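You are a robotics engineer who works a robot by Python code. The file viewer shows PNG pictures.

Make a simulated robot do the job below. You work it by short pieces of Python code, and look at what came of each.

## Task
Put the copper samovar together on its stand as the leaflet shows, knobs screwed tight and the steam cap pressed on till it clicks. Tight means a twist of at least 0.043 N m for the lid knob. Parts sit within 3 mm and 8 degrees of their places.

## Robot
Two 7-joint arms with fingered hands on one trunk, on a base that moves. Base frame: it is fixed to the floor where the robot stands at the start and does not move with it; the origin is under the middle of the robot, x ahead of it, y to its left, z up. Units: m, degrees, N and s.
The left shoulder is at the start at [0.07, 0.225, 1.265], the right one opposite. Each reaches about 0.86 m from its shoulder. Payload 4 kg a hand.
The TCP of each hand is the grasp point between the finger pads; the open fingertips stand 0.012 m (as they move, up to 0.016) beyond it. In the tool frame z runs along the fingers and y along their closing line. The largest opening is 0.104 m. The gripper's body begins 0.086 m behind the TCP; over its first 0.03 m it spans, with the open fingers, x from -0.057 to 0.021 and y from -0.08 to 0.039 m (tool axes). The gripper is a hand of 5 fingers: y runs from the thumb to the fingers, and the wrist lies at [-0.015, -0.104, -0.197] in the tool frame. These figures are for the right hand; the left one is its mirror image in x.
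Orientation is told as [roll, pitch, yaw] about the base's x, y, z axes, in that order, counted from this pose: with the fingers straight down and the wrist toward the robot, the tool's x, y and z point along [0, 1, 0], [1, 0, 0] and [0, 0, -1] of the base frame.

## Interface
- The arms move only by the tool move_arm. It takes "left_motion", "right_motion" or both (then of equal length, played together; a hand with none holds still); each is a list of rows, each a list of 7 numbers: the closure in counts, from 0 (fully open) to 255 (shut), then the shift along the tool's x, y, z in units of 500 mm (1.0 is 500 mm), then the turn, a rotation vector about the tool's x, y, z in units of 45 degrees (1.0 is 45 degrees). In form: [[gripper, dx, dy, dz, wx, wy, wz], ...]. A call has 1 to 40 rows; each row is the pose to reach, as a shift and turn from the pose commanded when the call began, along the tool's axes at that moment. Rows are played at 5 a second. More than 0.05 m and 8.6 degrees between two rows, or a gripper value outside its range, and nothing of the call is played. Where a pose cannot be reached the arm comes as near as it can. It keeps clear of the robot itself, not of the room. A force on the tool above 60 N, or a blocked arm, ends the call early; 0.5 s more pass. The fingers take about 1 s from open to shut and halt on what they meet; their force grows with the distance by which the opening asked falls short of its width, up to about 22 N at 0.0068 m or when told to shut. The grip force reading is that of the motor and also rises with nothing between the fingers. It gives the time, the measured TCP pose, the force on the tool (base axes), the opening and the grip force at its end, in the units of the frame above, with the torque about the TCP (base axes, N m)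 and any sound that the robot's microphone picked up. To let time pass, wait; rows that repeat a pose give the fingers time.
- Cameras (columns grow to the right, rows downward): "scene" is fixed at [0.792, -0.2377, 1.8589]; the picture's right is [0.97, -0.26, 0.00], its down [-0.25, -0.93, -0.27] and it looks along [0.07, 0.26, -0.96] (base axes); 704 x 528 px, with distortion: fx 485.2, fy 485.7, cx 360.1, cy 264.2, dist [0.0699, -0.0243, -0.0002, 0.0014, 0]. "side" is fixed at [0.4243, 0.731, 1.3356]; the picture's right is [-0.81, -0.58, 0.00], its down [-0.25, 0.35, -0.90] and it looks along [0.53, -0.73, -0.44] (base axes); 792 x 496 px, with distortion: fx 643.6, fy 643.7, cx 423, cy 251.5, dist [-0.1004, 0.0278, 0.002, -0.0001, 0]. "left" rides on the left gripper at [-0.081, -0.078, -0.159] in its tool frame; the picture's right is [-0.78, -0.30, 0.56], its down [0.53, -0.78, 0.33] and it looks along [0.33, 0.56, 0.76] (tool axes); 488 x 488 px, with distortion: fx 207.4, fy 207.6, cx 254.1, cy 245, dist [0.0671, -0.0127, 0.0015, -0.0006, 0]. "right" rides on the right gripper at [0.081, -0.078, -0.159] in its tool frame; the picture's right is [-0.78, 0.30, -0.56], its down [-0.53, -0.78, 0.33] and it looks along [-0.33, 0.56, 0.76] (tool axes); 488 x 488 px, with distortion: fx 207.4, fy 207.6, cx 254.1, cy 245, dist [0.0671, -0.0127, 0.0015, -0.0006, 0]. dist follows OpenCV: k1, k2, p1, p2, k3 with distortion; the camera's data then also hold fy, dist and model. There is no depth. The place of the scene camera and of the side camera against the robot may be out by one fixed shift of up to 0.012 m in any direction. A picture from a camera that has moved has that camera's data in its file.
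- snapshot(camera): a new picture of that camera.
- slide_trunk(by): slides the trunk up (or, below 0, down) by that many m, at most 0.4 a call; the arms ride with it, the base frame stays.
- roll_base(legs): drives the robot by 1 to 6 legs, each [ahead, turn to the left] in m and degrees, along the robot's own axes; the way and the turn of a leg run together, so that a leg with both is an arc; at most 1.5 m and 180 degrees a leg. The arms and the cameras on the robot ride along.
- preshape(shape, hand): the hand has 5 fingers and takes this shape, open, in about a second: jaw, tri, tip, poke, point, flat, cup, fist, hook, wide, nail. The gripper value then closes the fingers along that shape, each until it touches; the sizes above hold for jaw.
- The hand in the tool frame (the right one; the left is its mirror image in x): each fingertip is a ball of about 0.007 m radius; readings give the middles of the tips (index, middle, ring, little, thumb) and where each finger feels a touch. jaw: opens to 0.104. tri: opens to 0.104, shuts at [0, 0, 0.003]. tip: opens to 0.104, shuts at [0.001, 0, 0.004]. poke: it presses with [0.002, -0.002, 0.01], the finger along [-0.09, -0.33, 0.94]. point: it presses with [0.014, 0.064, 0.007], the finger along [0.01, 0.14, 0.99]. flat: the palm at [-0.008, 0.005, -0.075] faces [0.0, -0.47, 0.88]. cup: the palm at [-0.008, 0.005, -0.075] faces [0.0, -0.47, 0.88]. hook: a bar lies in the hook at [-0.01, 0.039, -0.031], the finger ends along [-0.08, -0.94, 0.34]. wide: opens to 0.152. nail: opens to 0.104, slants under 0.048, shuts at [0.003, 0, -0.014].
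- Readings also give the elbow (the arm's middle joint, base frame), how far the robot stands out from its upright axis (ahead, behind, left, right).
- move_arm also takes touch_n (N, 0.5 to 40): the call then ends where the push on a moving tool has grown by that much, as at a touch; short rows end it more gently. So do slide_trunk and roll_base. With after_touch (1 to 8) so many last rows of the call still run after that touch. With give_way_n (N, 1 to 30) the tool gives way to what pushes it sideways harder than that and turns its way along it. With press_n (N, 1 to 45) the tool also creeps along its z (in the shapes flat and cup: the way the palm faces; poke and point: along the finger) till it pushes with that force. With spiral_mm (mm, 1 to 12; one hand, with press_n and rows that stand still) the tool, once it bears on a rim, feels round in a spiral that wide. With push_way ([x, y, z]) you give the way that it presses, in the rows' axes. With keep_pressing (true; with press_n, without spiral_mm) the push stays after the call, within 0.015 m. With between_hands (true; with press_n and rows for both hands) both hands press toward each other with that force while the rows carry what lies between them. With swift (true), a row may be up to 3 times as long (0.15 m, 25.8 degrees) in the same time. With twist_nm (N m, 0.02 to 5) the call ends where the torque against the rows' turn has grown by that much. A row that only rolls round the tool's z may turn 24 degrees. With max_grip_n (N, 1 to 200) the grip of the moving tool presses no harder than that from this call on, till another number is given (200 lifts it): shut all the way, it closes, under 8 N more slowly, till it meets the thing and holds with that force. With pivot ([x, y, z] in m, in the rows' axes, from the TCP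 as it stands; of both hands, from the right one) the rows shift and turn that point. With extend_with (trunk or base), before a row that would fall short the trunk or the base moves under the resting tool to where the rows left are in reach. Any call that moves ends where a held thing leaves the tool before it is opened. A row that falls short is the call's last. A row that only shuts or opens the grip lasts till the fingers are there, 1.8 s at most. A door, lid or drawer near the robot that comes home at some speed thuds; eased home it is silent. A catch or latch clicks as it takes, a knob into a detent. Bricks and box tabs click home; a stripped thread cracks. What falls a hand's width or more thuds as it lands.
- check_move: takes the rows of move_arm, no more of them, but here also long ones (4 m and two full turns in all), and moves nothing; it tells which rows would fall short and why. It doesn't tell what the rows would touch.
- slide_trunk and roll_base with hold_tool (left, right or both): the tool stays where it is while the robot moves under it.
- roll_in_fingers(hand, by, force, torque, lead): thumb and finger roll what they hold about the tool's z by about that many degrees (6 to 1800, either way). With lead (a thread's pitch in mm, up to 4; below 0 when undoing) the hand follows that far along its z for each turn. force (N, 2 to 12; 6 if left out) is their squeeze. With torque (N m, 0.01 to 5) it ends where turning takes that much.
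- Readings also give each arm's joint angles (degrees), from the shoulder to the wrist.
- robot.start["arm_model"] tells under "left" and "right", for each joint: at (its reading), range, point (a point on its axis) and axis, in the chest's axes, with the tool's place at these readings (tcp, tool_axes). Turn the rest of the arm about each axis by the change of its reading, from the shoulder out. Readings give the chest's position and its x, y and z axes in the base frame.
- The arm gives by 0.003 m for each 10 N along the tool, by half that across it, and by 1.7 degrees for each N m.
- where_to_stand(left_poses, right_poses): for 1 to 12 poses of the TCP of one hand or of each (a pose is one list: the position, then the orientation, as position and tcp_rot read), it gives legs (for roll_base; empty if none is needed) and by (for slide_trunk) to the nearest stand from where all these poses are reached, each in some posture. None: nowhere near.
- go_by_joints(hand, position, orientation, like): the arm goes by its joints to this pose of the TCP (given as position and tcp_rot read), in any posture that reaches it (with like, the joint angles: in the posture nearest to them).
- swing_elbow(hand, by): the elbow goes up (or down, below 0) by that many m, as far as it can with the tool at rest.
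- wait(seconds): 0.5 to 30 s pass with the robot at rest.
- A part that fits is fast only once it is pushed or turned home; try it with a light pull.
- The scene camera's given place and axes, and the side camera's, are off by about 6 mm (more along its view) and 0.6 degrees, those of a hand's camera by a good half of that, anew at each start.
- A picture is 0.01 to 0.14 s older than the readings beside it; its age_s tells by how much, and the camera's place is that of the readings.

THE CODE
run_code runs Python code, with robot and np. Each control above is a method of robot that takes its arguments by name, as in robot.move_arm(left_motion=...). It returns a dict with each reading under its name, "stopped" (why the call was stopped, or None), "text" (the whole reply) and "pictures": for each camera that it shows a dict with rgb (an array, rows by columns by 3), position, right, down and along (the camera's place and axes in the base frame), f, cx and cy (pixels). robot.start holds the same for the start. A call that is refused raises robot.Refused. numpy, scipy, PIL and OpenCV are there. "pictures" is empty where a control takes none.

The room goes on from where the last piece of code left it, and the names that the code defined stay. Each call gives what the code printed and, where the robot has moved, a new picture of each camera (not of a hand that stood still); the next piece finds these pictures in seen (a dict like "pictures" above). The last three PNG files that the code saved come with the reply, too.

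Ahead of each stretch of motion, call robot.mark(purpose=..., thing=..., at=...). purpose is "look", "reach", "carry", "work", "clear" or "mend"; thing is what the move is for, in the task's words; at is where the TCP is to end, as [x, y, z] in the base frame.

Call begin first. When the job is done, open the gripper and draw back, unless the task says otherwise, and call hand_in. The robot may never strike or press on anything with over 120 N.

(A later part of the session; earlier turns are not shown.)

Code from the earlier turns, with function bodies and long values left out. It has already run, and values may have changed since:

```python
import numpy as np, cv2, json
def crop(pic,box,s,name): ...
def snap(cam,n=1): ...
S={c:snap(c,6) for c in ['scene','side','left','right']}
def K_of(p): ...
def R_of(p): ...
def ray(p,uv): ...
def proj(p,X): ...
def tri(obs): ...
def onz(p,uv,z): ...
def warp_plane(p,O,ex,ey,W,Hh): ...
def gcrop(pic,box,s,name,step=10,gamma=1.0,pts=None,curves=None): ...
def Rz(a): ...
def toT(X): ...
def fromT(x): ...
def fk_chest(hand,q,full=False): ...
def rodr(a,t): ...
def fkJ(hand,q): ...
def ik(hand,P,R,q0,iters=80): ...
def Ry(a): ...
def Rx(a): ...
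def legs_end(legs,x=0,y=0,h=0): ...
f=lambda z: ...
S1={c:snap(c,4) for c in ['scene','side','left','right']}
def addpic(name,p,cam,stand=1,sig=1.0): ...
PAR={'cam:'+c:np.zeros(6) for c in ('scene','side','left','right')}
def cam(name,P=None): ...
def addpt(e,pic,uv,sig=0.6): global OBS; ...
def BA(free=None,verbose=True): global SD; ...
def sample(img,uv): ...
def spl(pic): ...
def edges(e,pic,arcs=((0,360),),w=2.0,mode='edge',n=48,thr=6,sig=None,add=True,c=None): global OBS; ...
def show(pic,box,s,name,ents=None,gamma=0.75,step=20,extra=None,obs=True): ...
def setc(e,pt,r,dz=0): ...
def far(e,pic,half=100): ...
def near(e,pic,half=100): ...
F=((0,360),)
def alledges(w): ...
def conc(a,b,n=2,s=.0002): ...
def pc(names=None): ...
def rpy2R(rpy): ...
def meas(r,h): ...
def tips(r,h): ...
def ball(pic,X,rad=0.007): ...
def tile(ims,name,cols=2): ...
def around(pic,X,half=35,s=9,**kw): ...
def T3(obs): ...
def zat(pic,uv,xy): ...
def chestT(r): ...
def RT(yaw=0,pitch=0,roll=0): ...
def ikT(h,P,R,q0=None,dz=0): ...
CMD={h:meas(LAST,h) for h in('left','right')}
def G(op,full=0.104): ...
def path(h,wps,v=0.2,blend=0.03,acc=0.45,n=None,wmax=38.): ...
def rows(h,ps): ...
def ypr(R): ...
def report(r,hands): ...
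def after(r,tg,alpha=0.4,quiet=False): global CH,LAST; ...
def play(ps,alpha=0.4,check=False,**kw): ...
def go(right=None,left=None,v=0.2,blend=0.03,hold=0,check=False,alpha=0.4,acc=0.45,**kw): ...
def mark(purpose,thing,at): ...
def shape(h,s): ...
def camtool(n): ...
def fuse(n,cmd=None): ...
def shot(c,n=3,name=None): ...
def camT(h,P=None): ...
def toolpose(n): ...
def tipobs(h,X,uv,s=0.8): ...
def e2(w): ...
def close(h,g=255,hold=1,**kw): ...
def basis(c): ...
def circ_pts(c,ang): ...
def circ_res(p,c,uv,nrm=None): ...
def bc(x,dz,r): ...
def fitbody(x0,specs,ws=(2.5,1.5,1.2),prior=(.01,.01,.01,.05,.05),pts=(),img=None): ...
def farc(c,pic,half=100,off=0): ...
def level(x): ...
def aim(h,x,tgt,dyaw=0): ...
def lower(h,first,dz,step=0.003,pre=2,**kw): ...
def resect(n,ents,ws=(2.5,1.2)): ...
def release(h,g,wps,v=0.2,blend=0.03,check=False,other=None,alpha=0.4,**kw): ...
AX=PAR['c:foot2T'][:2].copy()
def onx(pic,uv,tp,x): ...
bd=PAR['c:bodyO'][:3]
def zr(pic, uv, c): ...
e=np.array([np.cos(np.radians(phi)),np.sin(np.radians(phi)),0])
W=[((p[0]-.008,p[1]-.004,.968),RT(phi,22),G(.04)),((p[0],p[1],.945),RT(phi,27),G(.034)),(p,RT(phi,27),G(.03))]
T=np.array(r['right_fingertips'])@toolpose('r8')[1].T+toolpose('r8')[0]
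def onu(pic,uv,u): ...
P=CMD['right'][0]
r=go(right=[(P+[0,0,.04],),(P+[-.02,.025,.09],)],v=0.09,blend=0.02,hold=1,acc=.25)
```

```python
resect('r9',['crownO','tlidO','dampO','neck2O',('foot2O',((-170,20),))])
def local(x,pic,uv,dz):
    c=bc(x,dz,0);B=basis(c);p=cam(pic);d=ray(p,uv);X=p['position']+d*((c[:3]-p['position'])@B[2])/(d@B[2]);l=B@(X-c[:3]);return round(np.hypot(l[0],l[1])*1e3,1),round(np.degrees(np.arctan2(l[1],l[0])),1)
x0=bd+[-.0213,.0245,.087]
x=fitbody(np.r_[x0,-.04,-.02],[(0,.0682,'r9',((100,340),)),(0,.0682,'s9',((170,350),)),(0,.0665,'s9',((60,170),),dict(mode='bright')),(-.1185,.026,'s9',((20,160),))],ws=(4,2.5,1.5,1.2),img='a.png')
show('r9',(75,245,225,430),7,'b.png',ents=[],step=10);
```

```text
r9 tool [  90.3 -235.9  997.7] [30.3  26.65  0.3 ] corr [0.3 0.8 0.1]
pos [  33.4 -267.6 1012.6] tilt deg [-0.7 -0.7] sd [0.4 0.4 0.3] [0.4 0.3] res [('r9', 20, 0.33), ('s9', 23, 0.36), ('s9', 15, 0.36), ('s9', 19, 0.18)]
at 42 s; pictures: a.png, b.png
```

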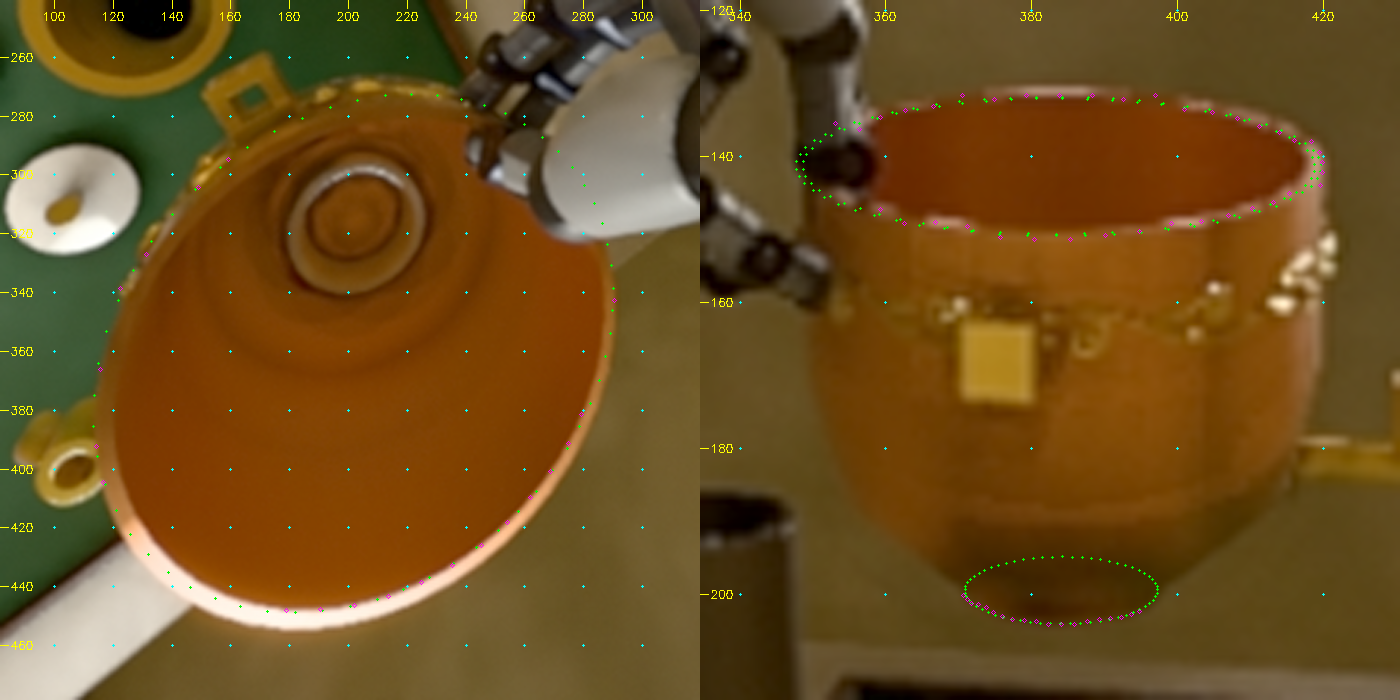

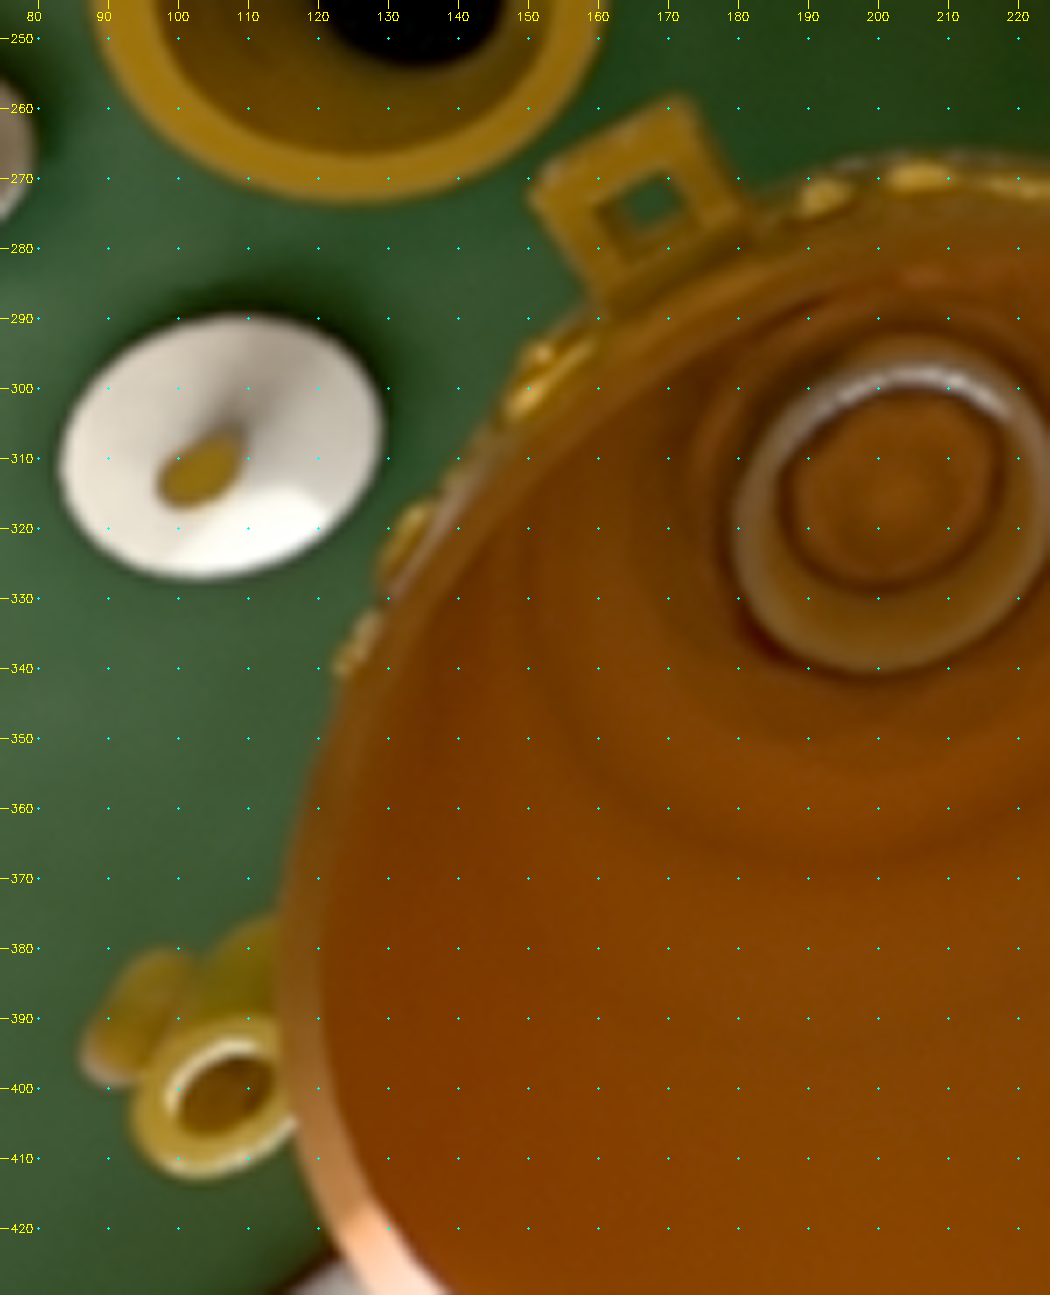

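```python
print(zr('r7',(206,303.3),bd),zr('scene',(540.3,328.5),bd))
PAR['c:sockO']=np.r_[bd[:2],.840,.025];PAR['c:bodyI']=np.r_[bd,.0648];conc('c:sockO','c:bodyO');conc('c:bodyI','c:bodyO',3)
for w in(3,1.5):
    for p in('r7','r8','scene'): edges('sockO',p,w=w,thr=3)
    edges('bodyI','r8',((150,330),),w=w);edges('bodyO','r8',((150,330),),w=w);edges('bodyI','r2',near('bodyI','r2',80),w=w,thr=3);edges('bodyI','side',w=w)
    BA(free=['c:sockO','c:bodyI','pic:r8'],verbose=False)
pc(['sockO','bodyI','bodyO'])
dzs=PAR['c:sockO'][2]-bd[2];rs=PAR['c:sockO'][3];ri=PAR['c:bodyI'][3]
x=fitbody(np.r_[.032,-.2695,1.0145,-.005,-.005],[(0,.0682,'r9',((130,340),)),(0,ri,'r9',((150,330),)),(dzs,rs,'r9',F,dict(thr=3)),(0,.0682,'s9',((170,350),)),(-.1185,.026,'s9',((20,160),))],ws=(3,2,1.5,1.2),img='a.png')
print('tap',local(x,'r9',(106.5,400.7),-.0523),'lug',local(x,'r9',(166.5,274.5),-.017))
show('r8',(90,240,300,470),5,'b.png',ents=['sockO','bodyI','bodyO']);
```

```text
(np.float64(0.9), np.float64(828.0)) (np.float64(0.6), np.float64(830.3))
c:bodyO [  52.4 -293.6  925.    68.3] [1.  0.8 1.  0.2]
c:sockO [  52.4 -293.7  841.    24.5] [0.1 0.2 0.5 0.1]
c:bodyI [  52.3 -293.6  925.4   63.9] [0.1 0.1 0.1 0.1]
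pos [  31.5 -270.9 1012.7] tilt deg [-1.4  0.1] sd [0.4 0.5 0.3] [0.4 0.4] res [('r9', 28, 0.2), ('r9', 24, 0.16), ('r9', 37, 0.42), ('s9', 23, 0.47), ('s9', 16, 0.72)]
tap (np.float64(97.4), np.float64(-179.0)) lug (np.float64(78.9), np.float64(91.1))
at 42 s; pictures: a.png, b.png
```

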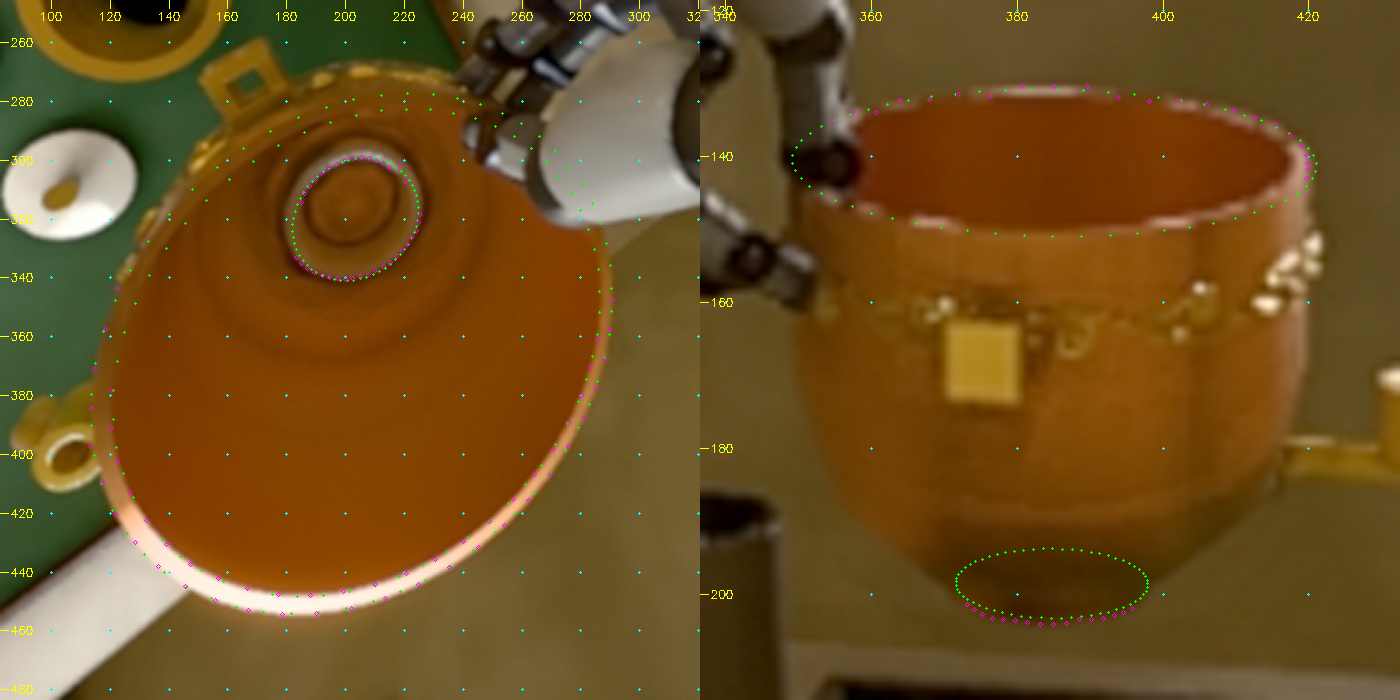

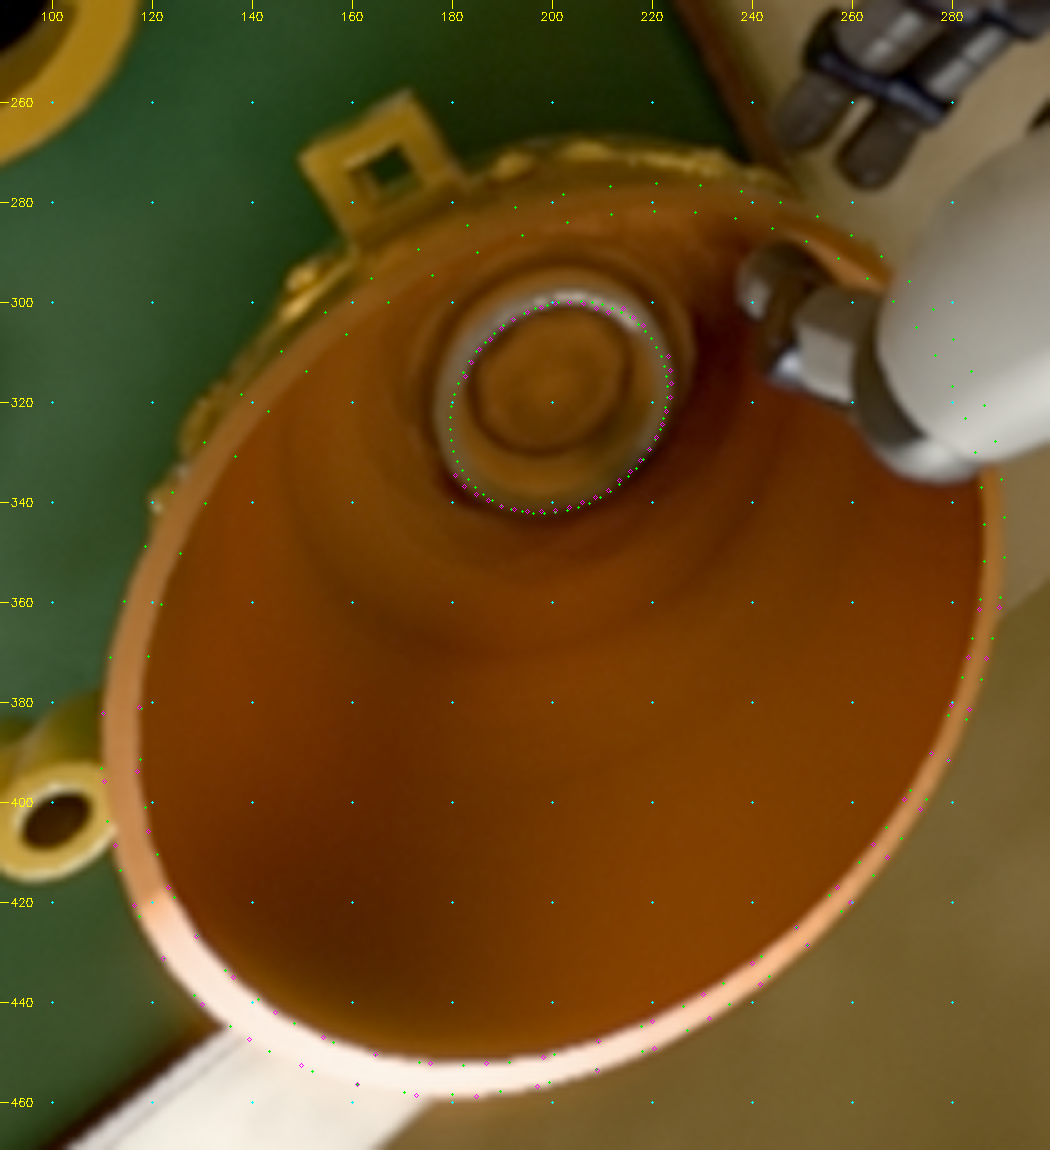

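```python
CMD['right']=toolpose('r9')
W=[aim('right',x,t,-0.4) for t in[(-.025,-.19,1.02),(-.025,-.085,1.02),(AX[0],AX[1]-.008,1.018),(AX[0],AX[1],1.001)]]
r=go(right=W,v=0.13,blend=0.03,hold=1,acc=.25)
shot('right',name='r10');shot('side',name='s10');shot('left',name='l10',n=2)
resect('l10',['potI',('lidO',((-130,0),))])
show('s10',(300,140,480,330),6,'a.png',ents=['neck2O'],gamma=.55);show('l10',(270,0,488,150),6,'b.png',ents=['neck2O'],gamma=.55);
```

```text
right miss mm [ 0.1  0.3 -2.2] deg [-0.33 -0.   -0.07]
t 45.0 stopped: None
   right_touch: [[0.0074, 0.0023, 0.0044], [-0.0073, 0.0054, 0.0111], -, -, [0.0001, -0.0074, -0.0097]]
   right joints allow a turn about the tool's z of: [70.0, -40.0]
right P [ 58.8  27.3 982.4] ypr [30.1 28.   0.9] F [ 0.8 -0.6 -7.4] M [ 0.19 -0.4   0.  ] open 0.0024 grip 21.7 tri q [69.9, 2.2, -56.5, 51.9, 52.6, -91.8, 11.1]
l10 tool [-180.5  249.4  910. ] [-9.87 -0.1  -0.11] corr [ 0.5 -0.4  0.3]
at 45 s; pictures: scene, right, side, a.png, b.png
```

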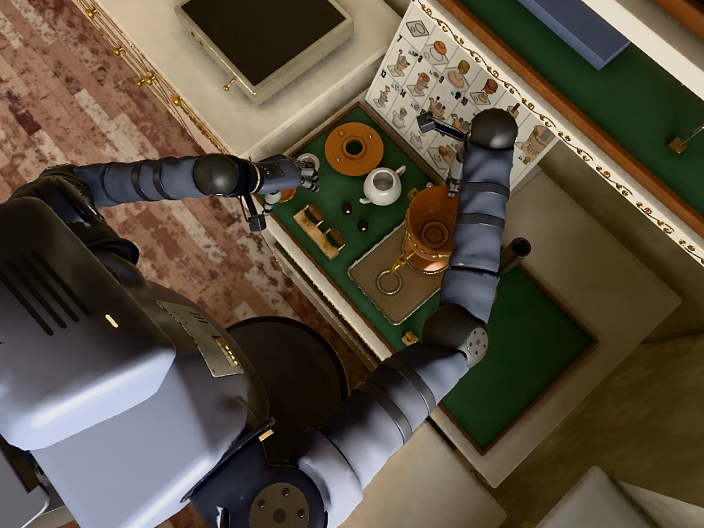

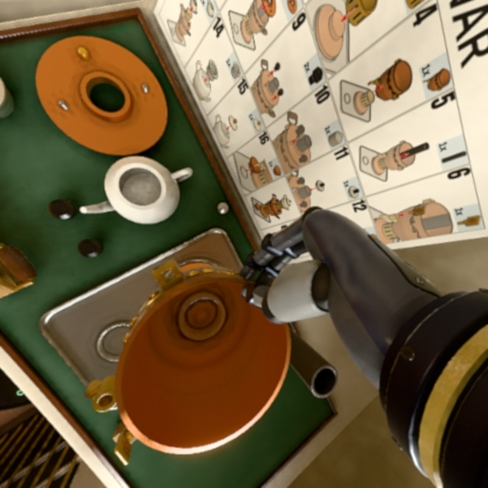

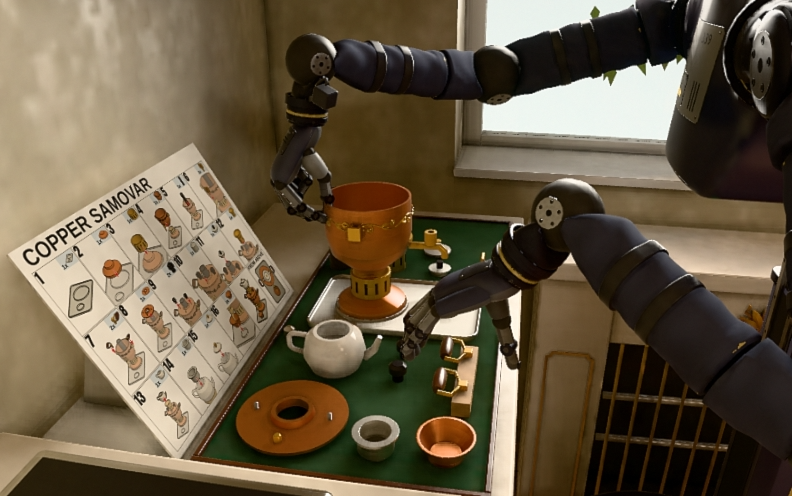

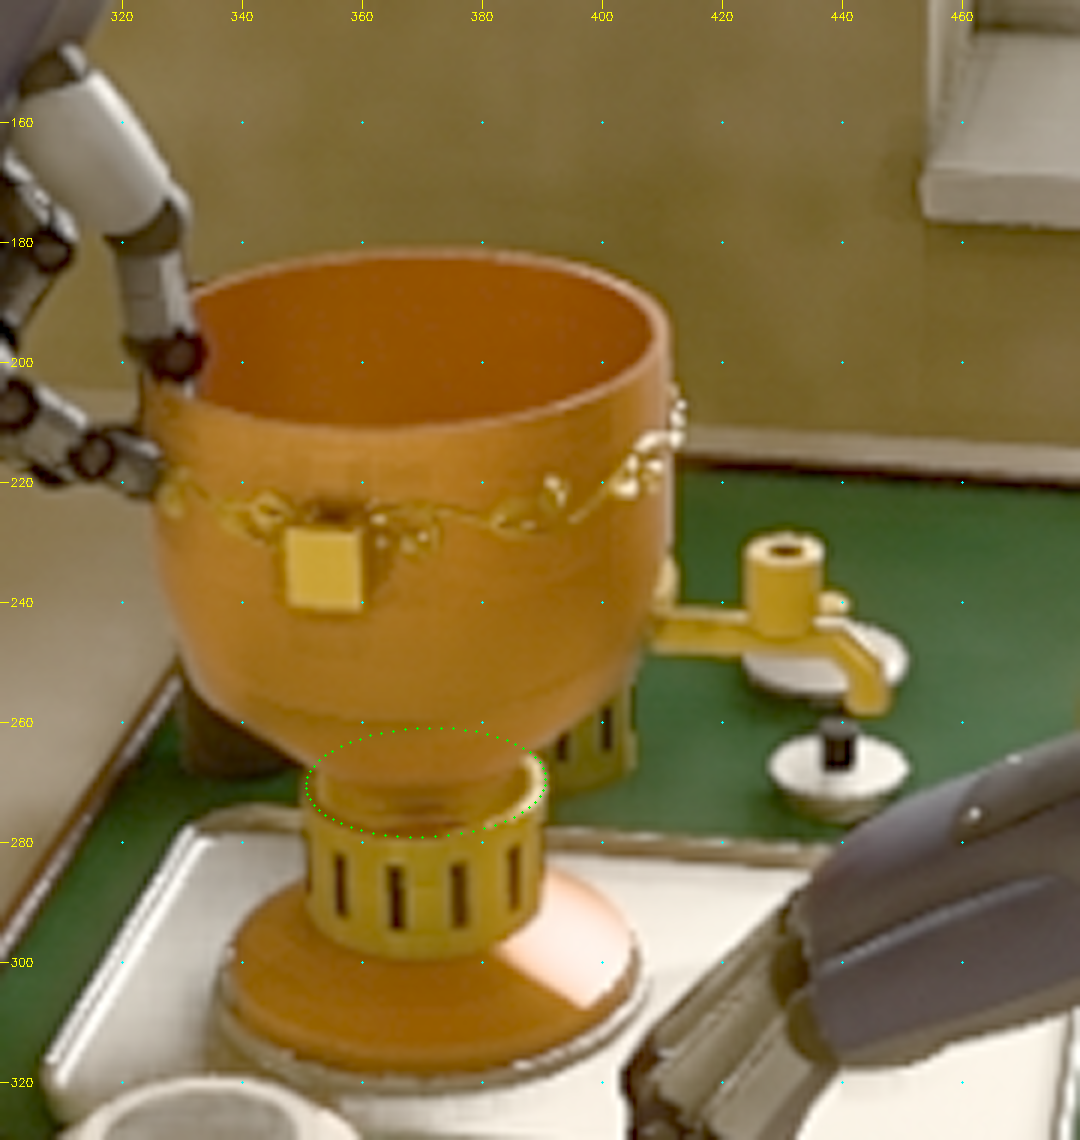

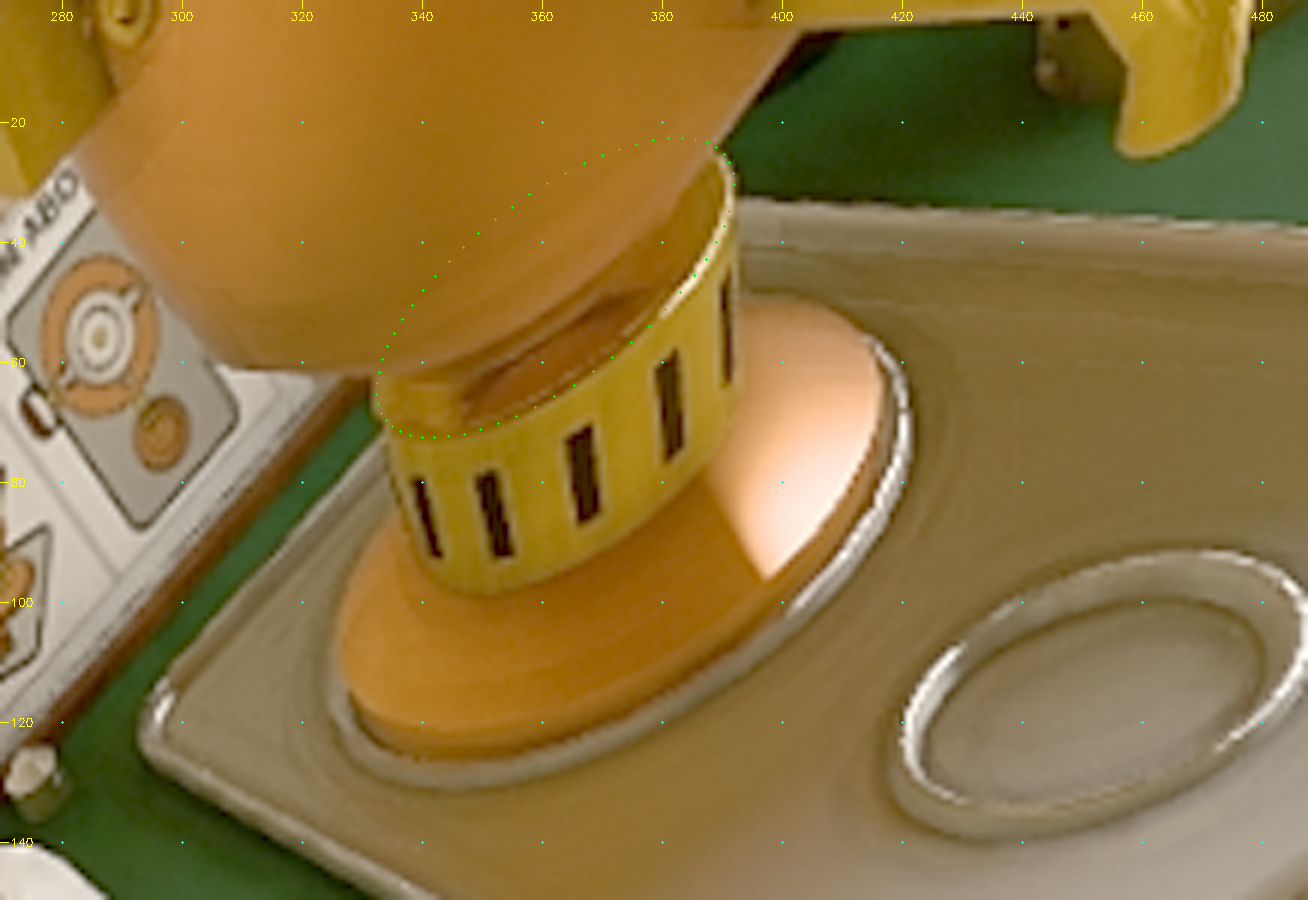

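```python
shot('scene',name='c10')
for k,uv in dict(studA=(140.2,90),studB=(62.5,104),vent=(83.5,53)).items(): pass
resect('r10',['potI','lidO','lidI','pipeO'])
x=fitbody(np.r_[AX,.999,0,0],[(0,.0682,'r10',((130,340),)),(0,ri,'r10',((150,330),)),(dzs,rs,'r10',F,dict(thr=3)),(0,.0682,'s10',((150,350),)),(0,ri,'s10',((50,350),)),(0,.0682,'c10',((50,140),)),(dzs,rs,'c10',F,dict(thr=3))],ws=(3,2,1.5,1.2),img='a.png')
print('tap',local(x,'r10',(106.5,400.7),-.0523),local(x,'s10',(430.5,231.3),-.0523))
LBL=T3([('side',(178,459)),('scene',(364.5,98.7))])[0];LBR=T3([('side',(294,291.5)),('scene',(484.3,218.5)),('r1',(216.5,204))])[0];LTL=T3([('side',(8,254)),('l1',(189,109))])[0]
print(LBL,LBR,LTL)
def panel(pic,c,r,W=600,m=.02):
    ex=LBR-LBL;ey=LBL-LTL;O=LTL+ex*(.015+.161*c-m)+ey*(.093+.293*r-m)
    return warp_plane(cam(pic),O,ex*(.161+2*m),ey*(.293+2*m),W,int(W*1.15))
tile([panel('r10',5,0),panel('r6',5,0),panel('r4',5,0),panel('r3',5,2),panel('r9',5,2),panel('r3',3,2)],'b.png',3)
```

```text
r10 tool [ 60.2  28.  982.4] [30.08 27.94  1.1 ] corr [ 1.2  1.4 -0.6]
pos [  2.5  -6.3 999.4] tilt deg [ 1.1 -0.9] sd [0.2 0.3 0.2] [0.2 0.2] res [('r10', 28, 0.17), ('r10', 23, 0.18), ('r10', 36, 0.46), ('s10', 26, 0.4), ('s10', 40, 0.38), ('c10', 12, 0.23), ('c10', 47, 0.28)]
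tap (np.float64(96.3), np.float64(-179.5)) (np.float64(99.1), np.float64(179.3))
[0.1437 0.3809 0.8031] [ 0.1487 -0.0381  0.8015] [0.2968 0.3824 1.0618]
at 45 s; pictures: a.png, b.png
```

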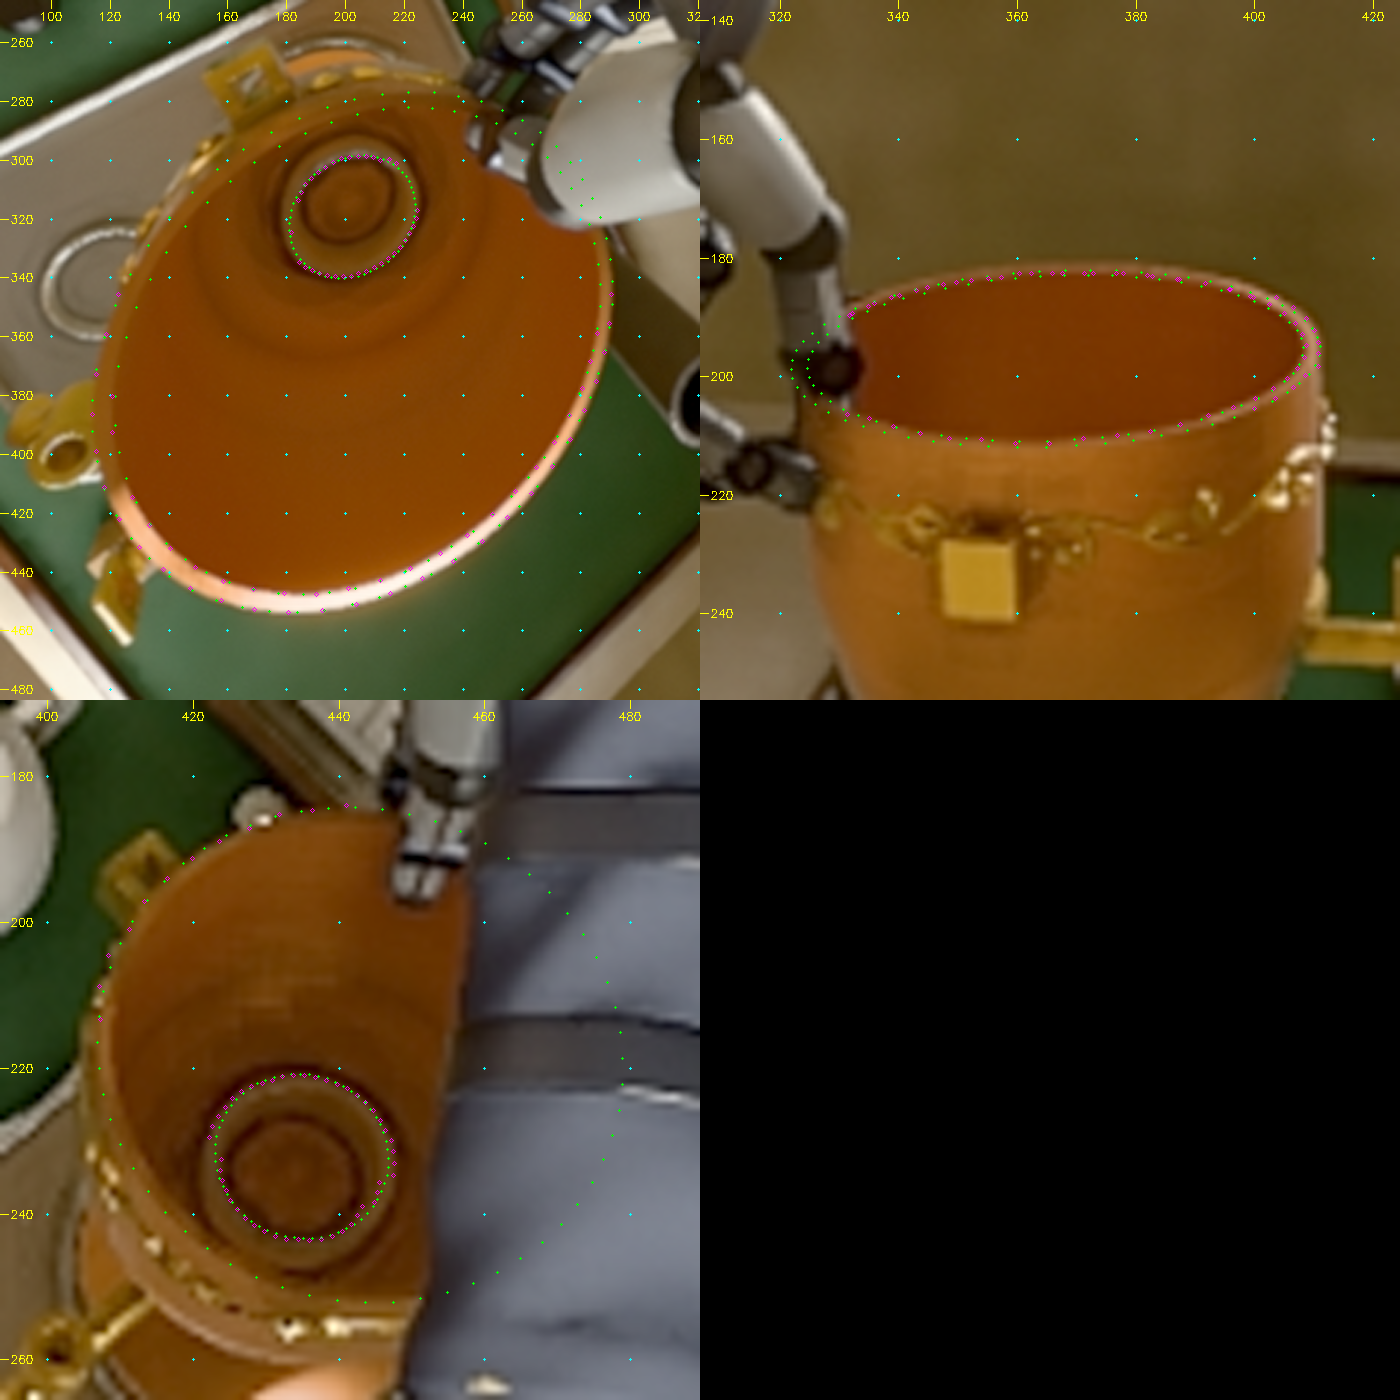

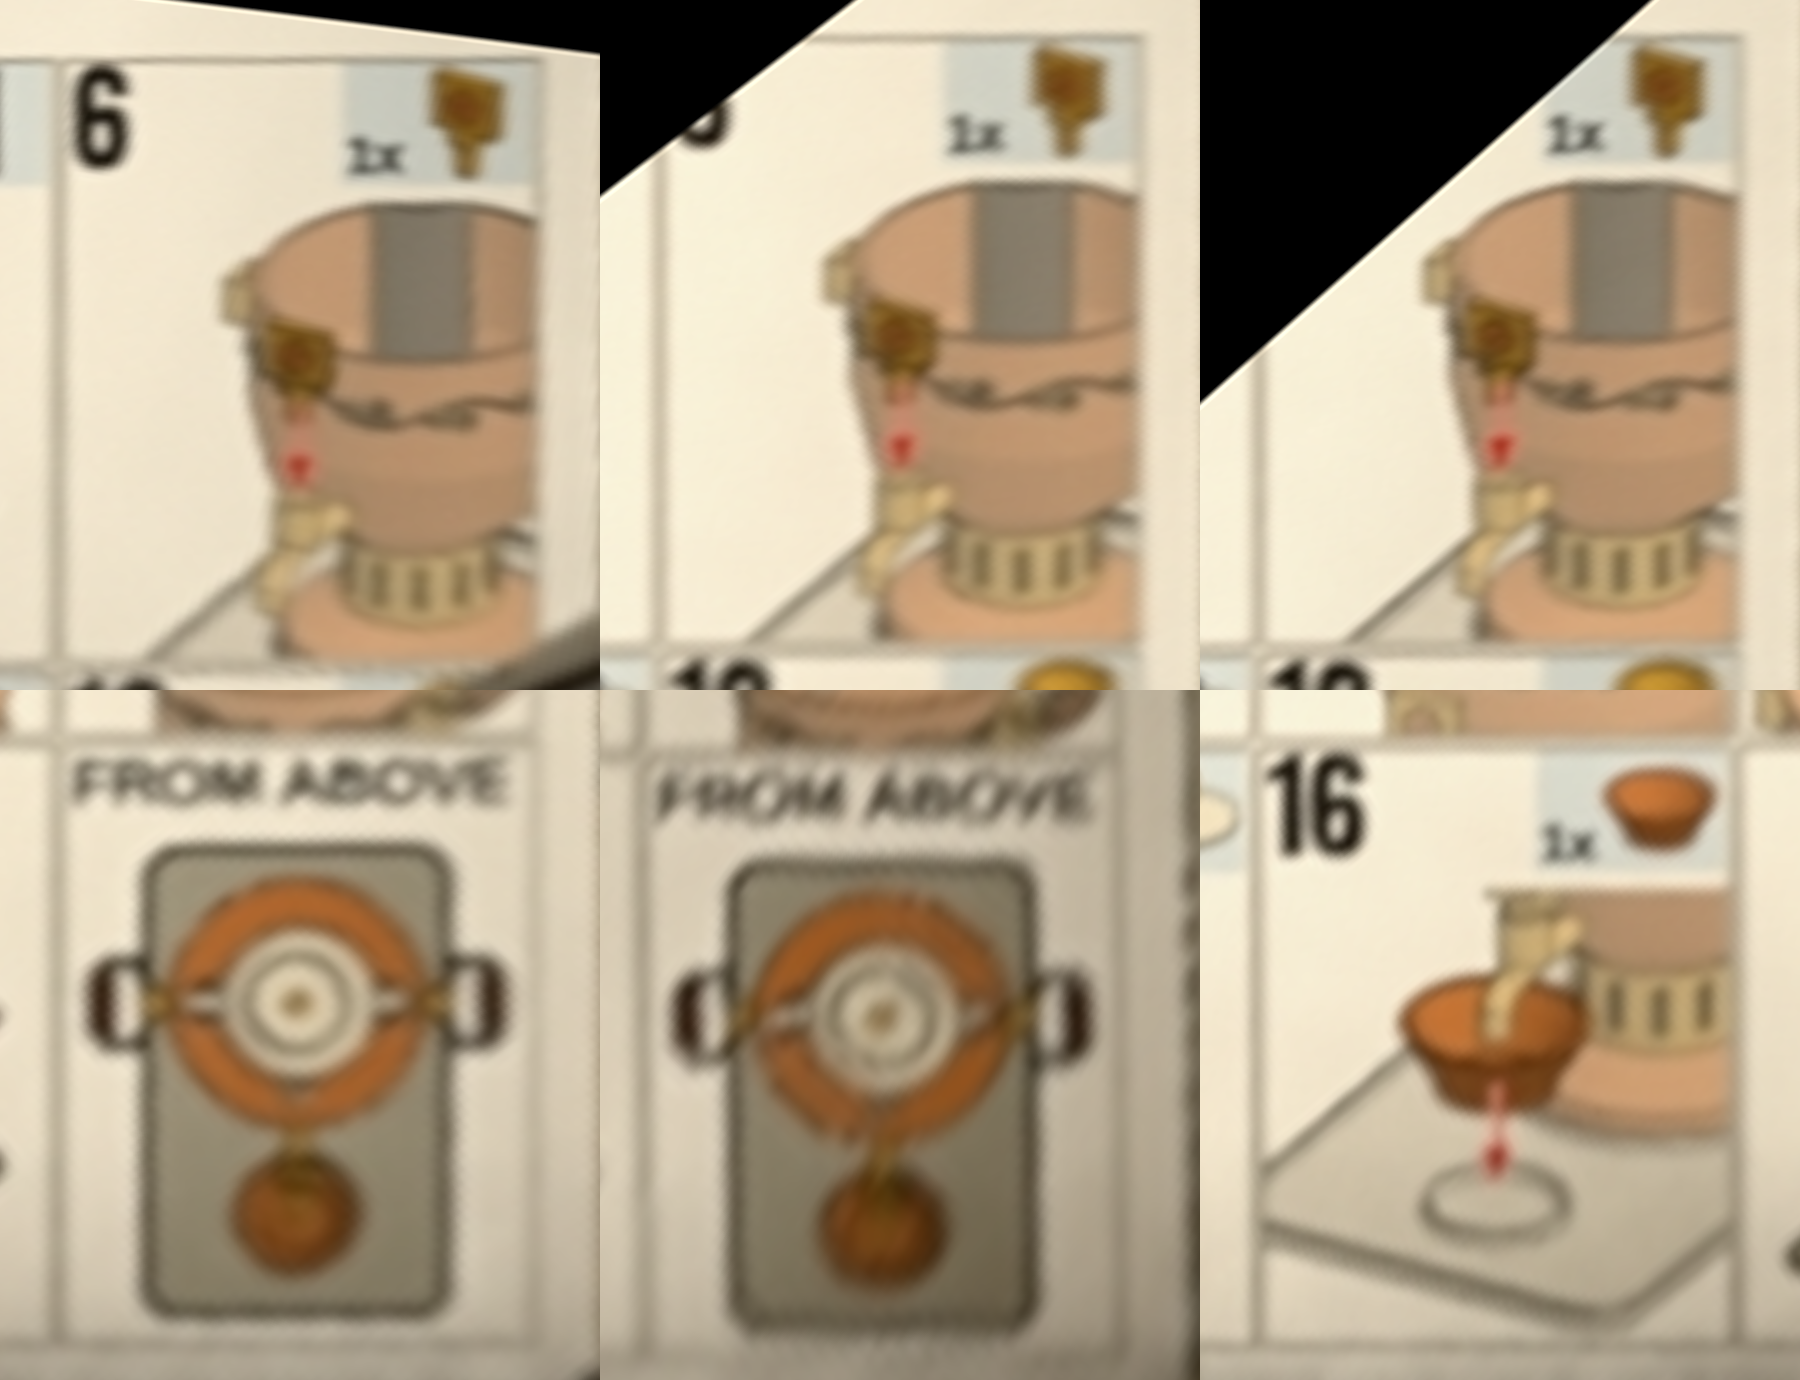

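```python
x=fitbody(np.r_[.002,-.0065,1.0,0,0],[(0,.0682,'r10',((130,340),)),(0,ri,'r10',((150,330),)),(0,.0668,'s10',((180,350),),dict(mode='bright',thr=2)),(0,ri,'s10',((50,140),)),(0,.0682,'c10',((50,140),)),(-.1185,.0265,'l10',((60,210),),dict(thr=2)),(-.1185,.0265,'s10',((20,170),),dict(thr=2))],ws=(2,1.5,1.2))
bot=bc(x,-.1185,.0265);print(bot)
def enh(im):
    a=im.astype(float);lo,hi=np.percentile(a.reshape(-1,3),[3,97],axis=0);return np.clip((a-lo)/(hi-lo)*255,0,255).astype(np.uint8)
tile([enh(around('l10',bot[:3],45,8,extra=[bot,PAR['c:neck2I']])),enh(around('s10',bot[:3],30,12,extra=[bot,PAR['c:neck2I']])),enh(around('l10',bot[:3],45,8,step=0)),enh(around('s10',bot[:3],30,12,step=0))],'a.png')
```

```text
pos [   2.5   -5.  1000.2] tilt deg [ 0.7 -0.6] sd [0.3 0.3 0.2] [0.3 0.2] res [('r10', 25, 0.28), ('r10', 24, 0.17), ('s10', 22, 0.24), ('s10', 12, 0.17), ('c10', 12, 0.72), ('l10', 18, 0.22), ('s10', 20, 0.43)]
[ 0.001  -0.0039  0.8817  0.0265  0.0127 -0.0097]
at 45 s; pictures: a.png
```

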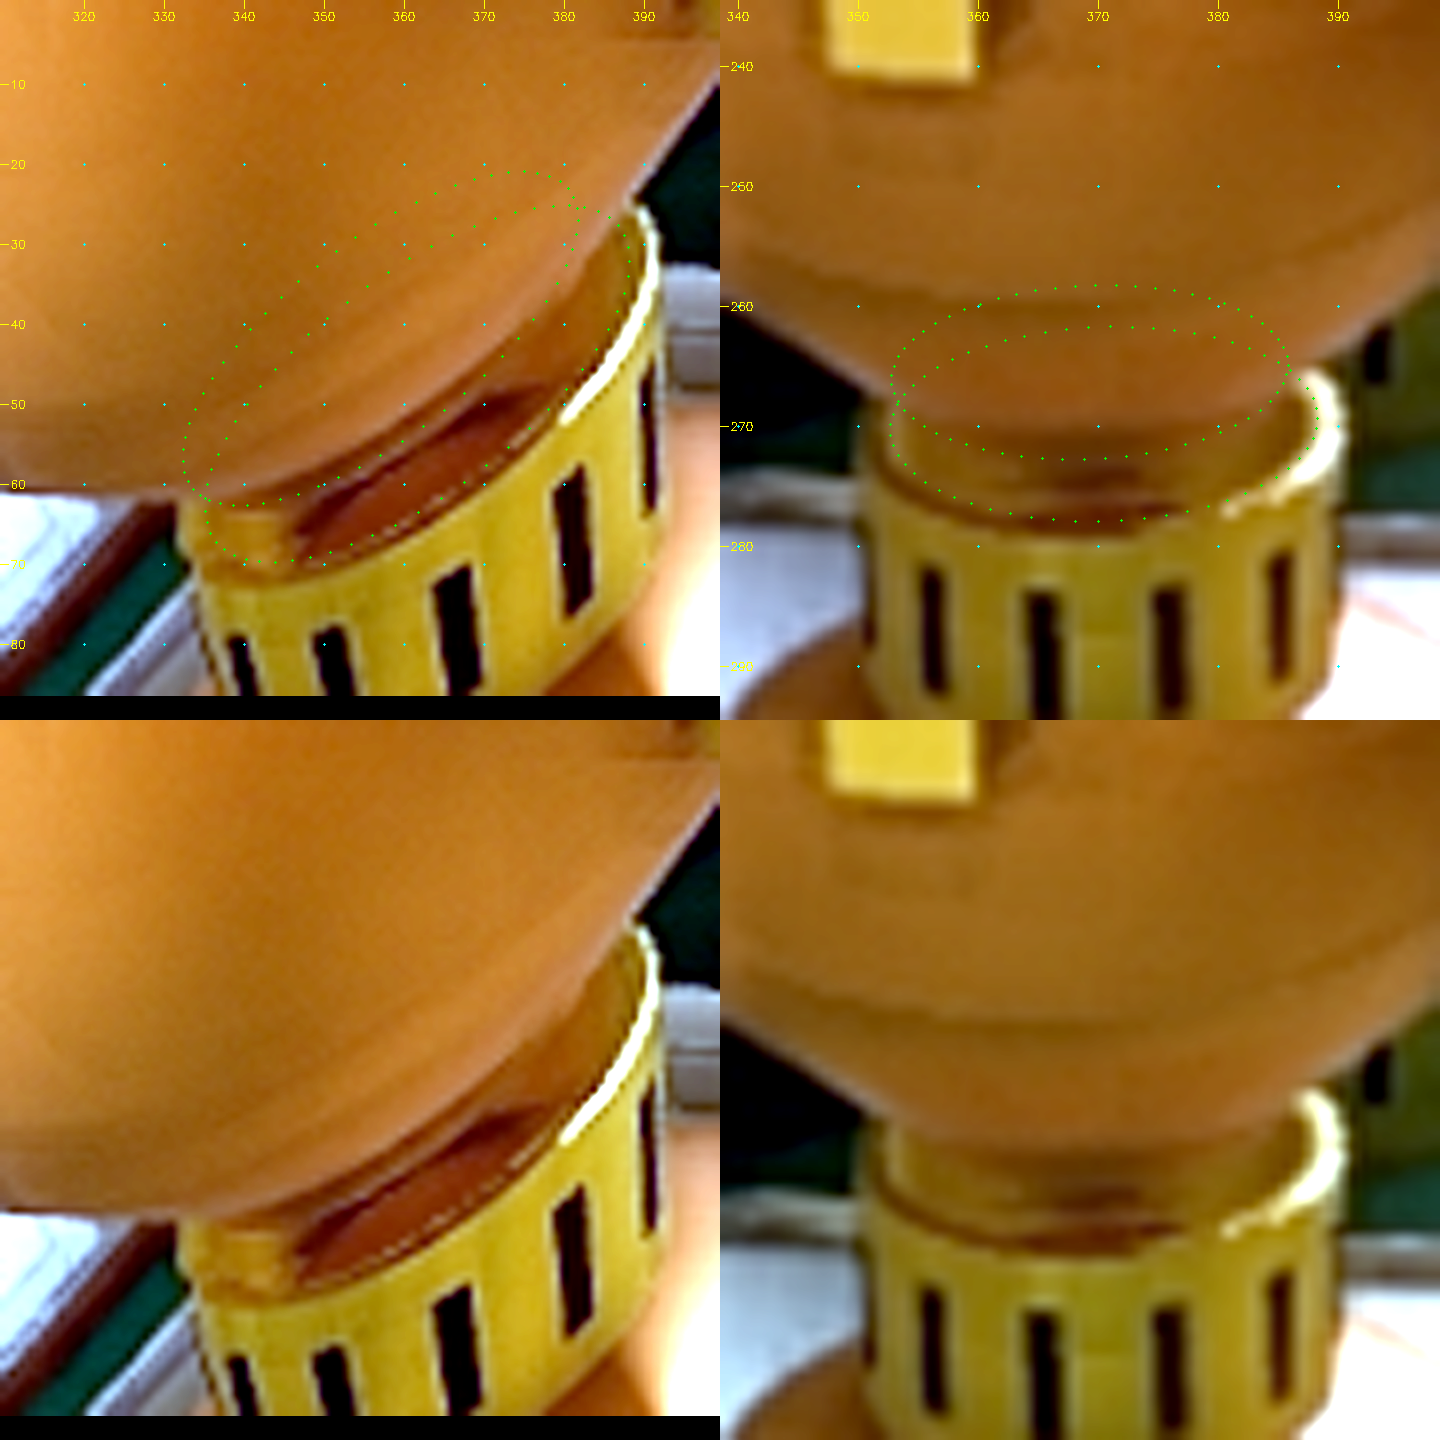

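```python
CMD['right']=toolpose('r10')
x=np.array([.0022,-.006,.9998,np.radians(.5),np.radians(-.5)])
first=aim('right',x,[AX[0],AX[1]+.0001,.996],0.2)
r=lower('right',first,0.022,step=0.003,touch_n=8)
```

```text
right miss mm [-0.1  1.7  8.1] deg [-0.12 -0.02  0.14]
t 47.7 stopped: stopped in row 10 (right hand): the force on the tool changed by as much as was asked; the commanded pose now lies on the row's line, as far along as the tool got
   right_touch: [[0.0074, 0.0005, 0.0046], [-0.0073, 0.0041, 0.0111], -, -, [-0.0009, -0.0077, -0.0091]]
   right joints allow a turn about the tool's z of: [70.0, -40.0]
   stopped in row 10 (right hand): the force on the tool changed by as much as was asked; the commanded pose now lies on the row's line, as far along as the tool got
right P [ 58.   28.3 964.9] ypr [30.  27.8  0.2] F [ 0.1  0.2 -3.6] M [ 0.17 -0.42  0.  ] open 0.0028 grip 21.8 tri q [68.1, 2.2, -57.1, 52.0, 51.3, -90.0, 10.9]
at 48 s; pictures: scene, right, side
```

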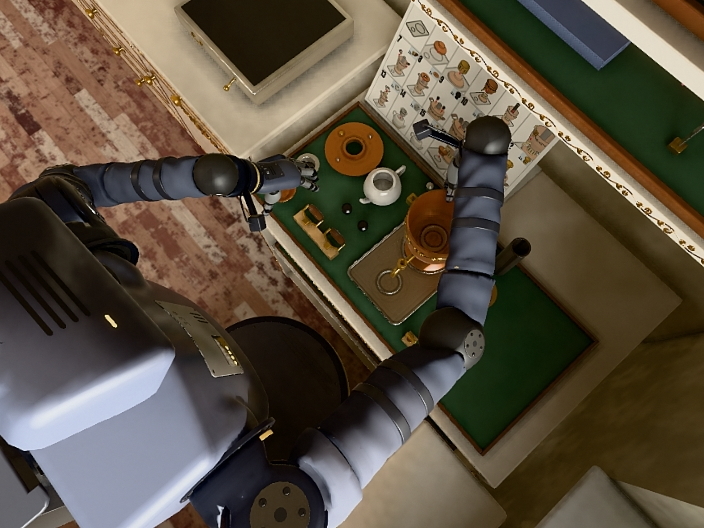

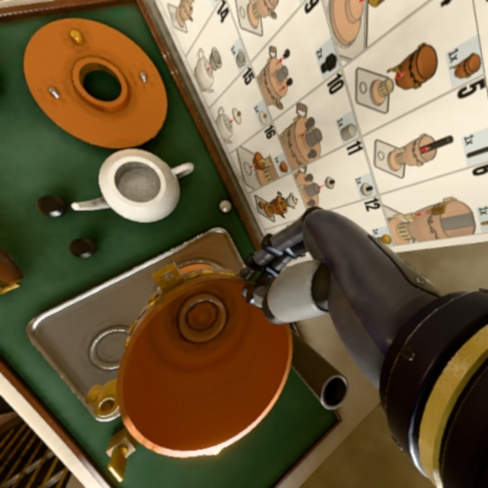

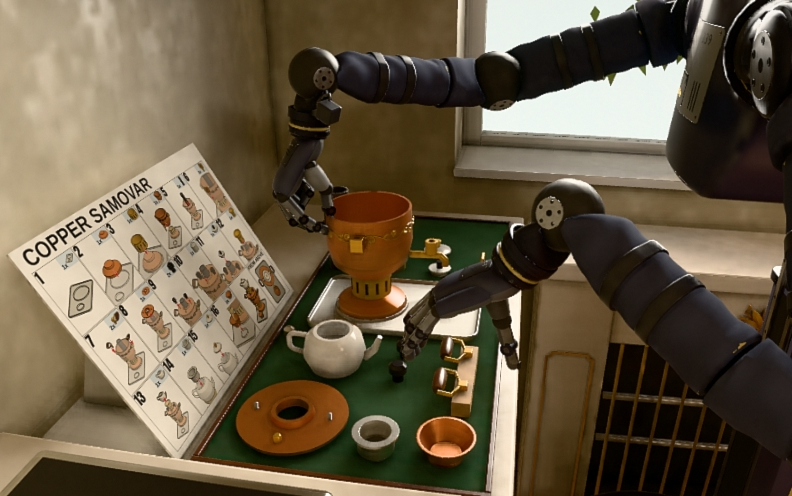

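```python
shot('right',name='r11');shot('side',name='s11');shot('scene',name='c11');shot('left',name='l11',n=2)
resect('r11',['potI','lidO','lidI','pipeO'])
x=fitbody(np.r_[.001,-.006,.983,0.02,0],[(0,.0682,'r11',((130,340),)),(0,ri,'r11',((150,330),)),(0,.0668,'s11',((180,350),),dict(mode='bright',thr=2)),(0,ri,'s11',((50,140),)),(0,.0682,'c11',((50,140),))],ws=(3,2,1.5,1.2),img='a.png')
show('l11',(270,0,488,150),6,'b.png',ents=['neck2O'],gamma=.55);
```

```text
r11 tool [ 59.   28.2 963.7] [30.08 27.72  0.37] corr [ 0.6  0.3 -1. ]
pos [  2.3  -7.2 981.9] tilt deg [1.3 0. ] sd [0.3 0.3 0.2] [0.3 0.2] res [('r11', 27, 0.16), ('r11', 24, 0.25), ('s11', 23, 0.33), ('s11', 12, 0.14), ('c11', 12, 0.22)]
at 48 s; pictures: a.png, b.png
```

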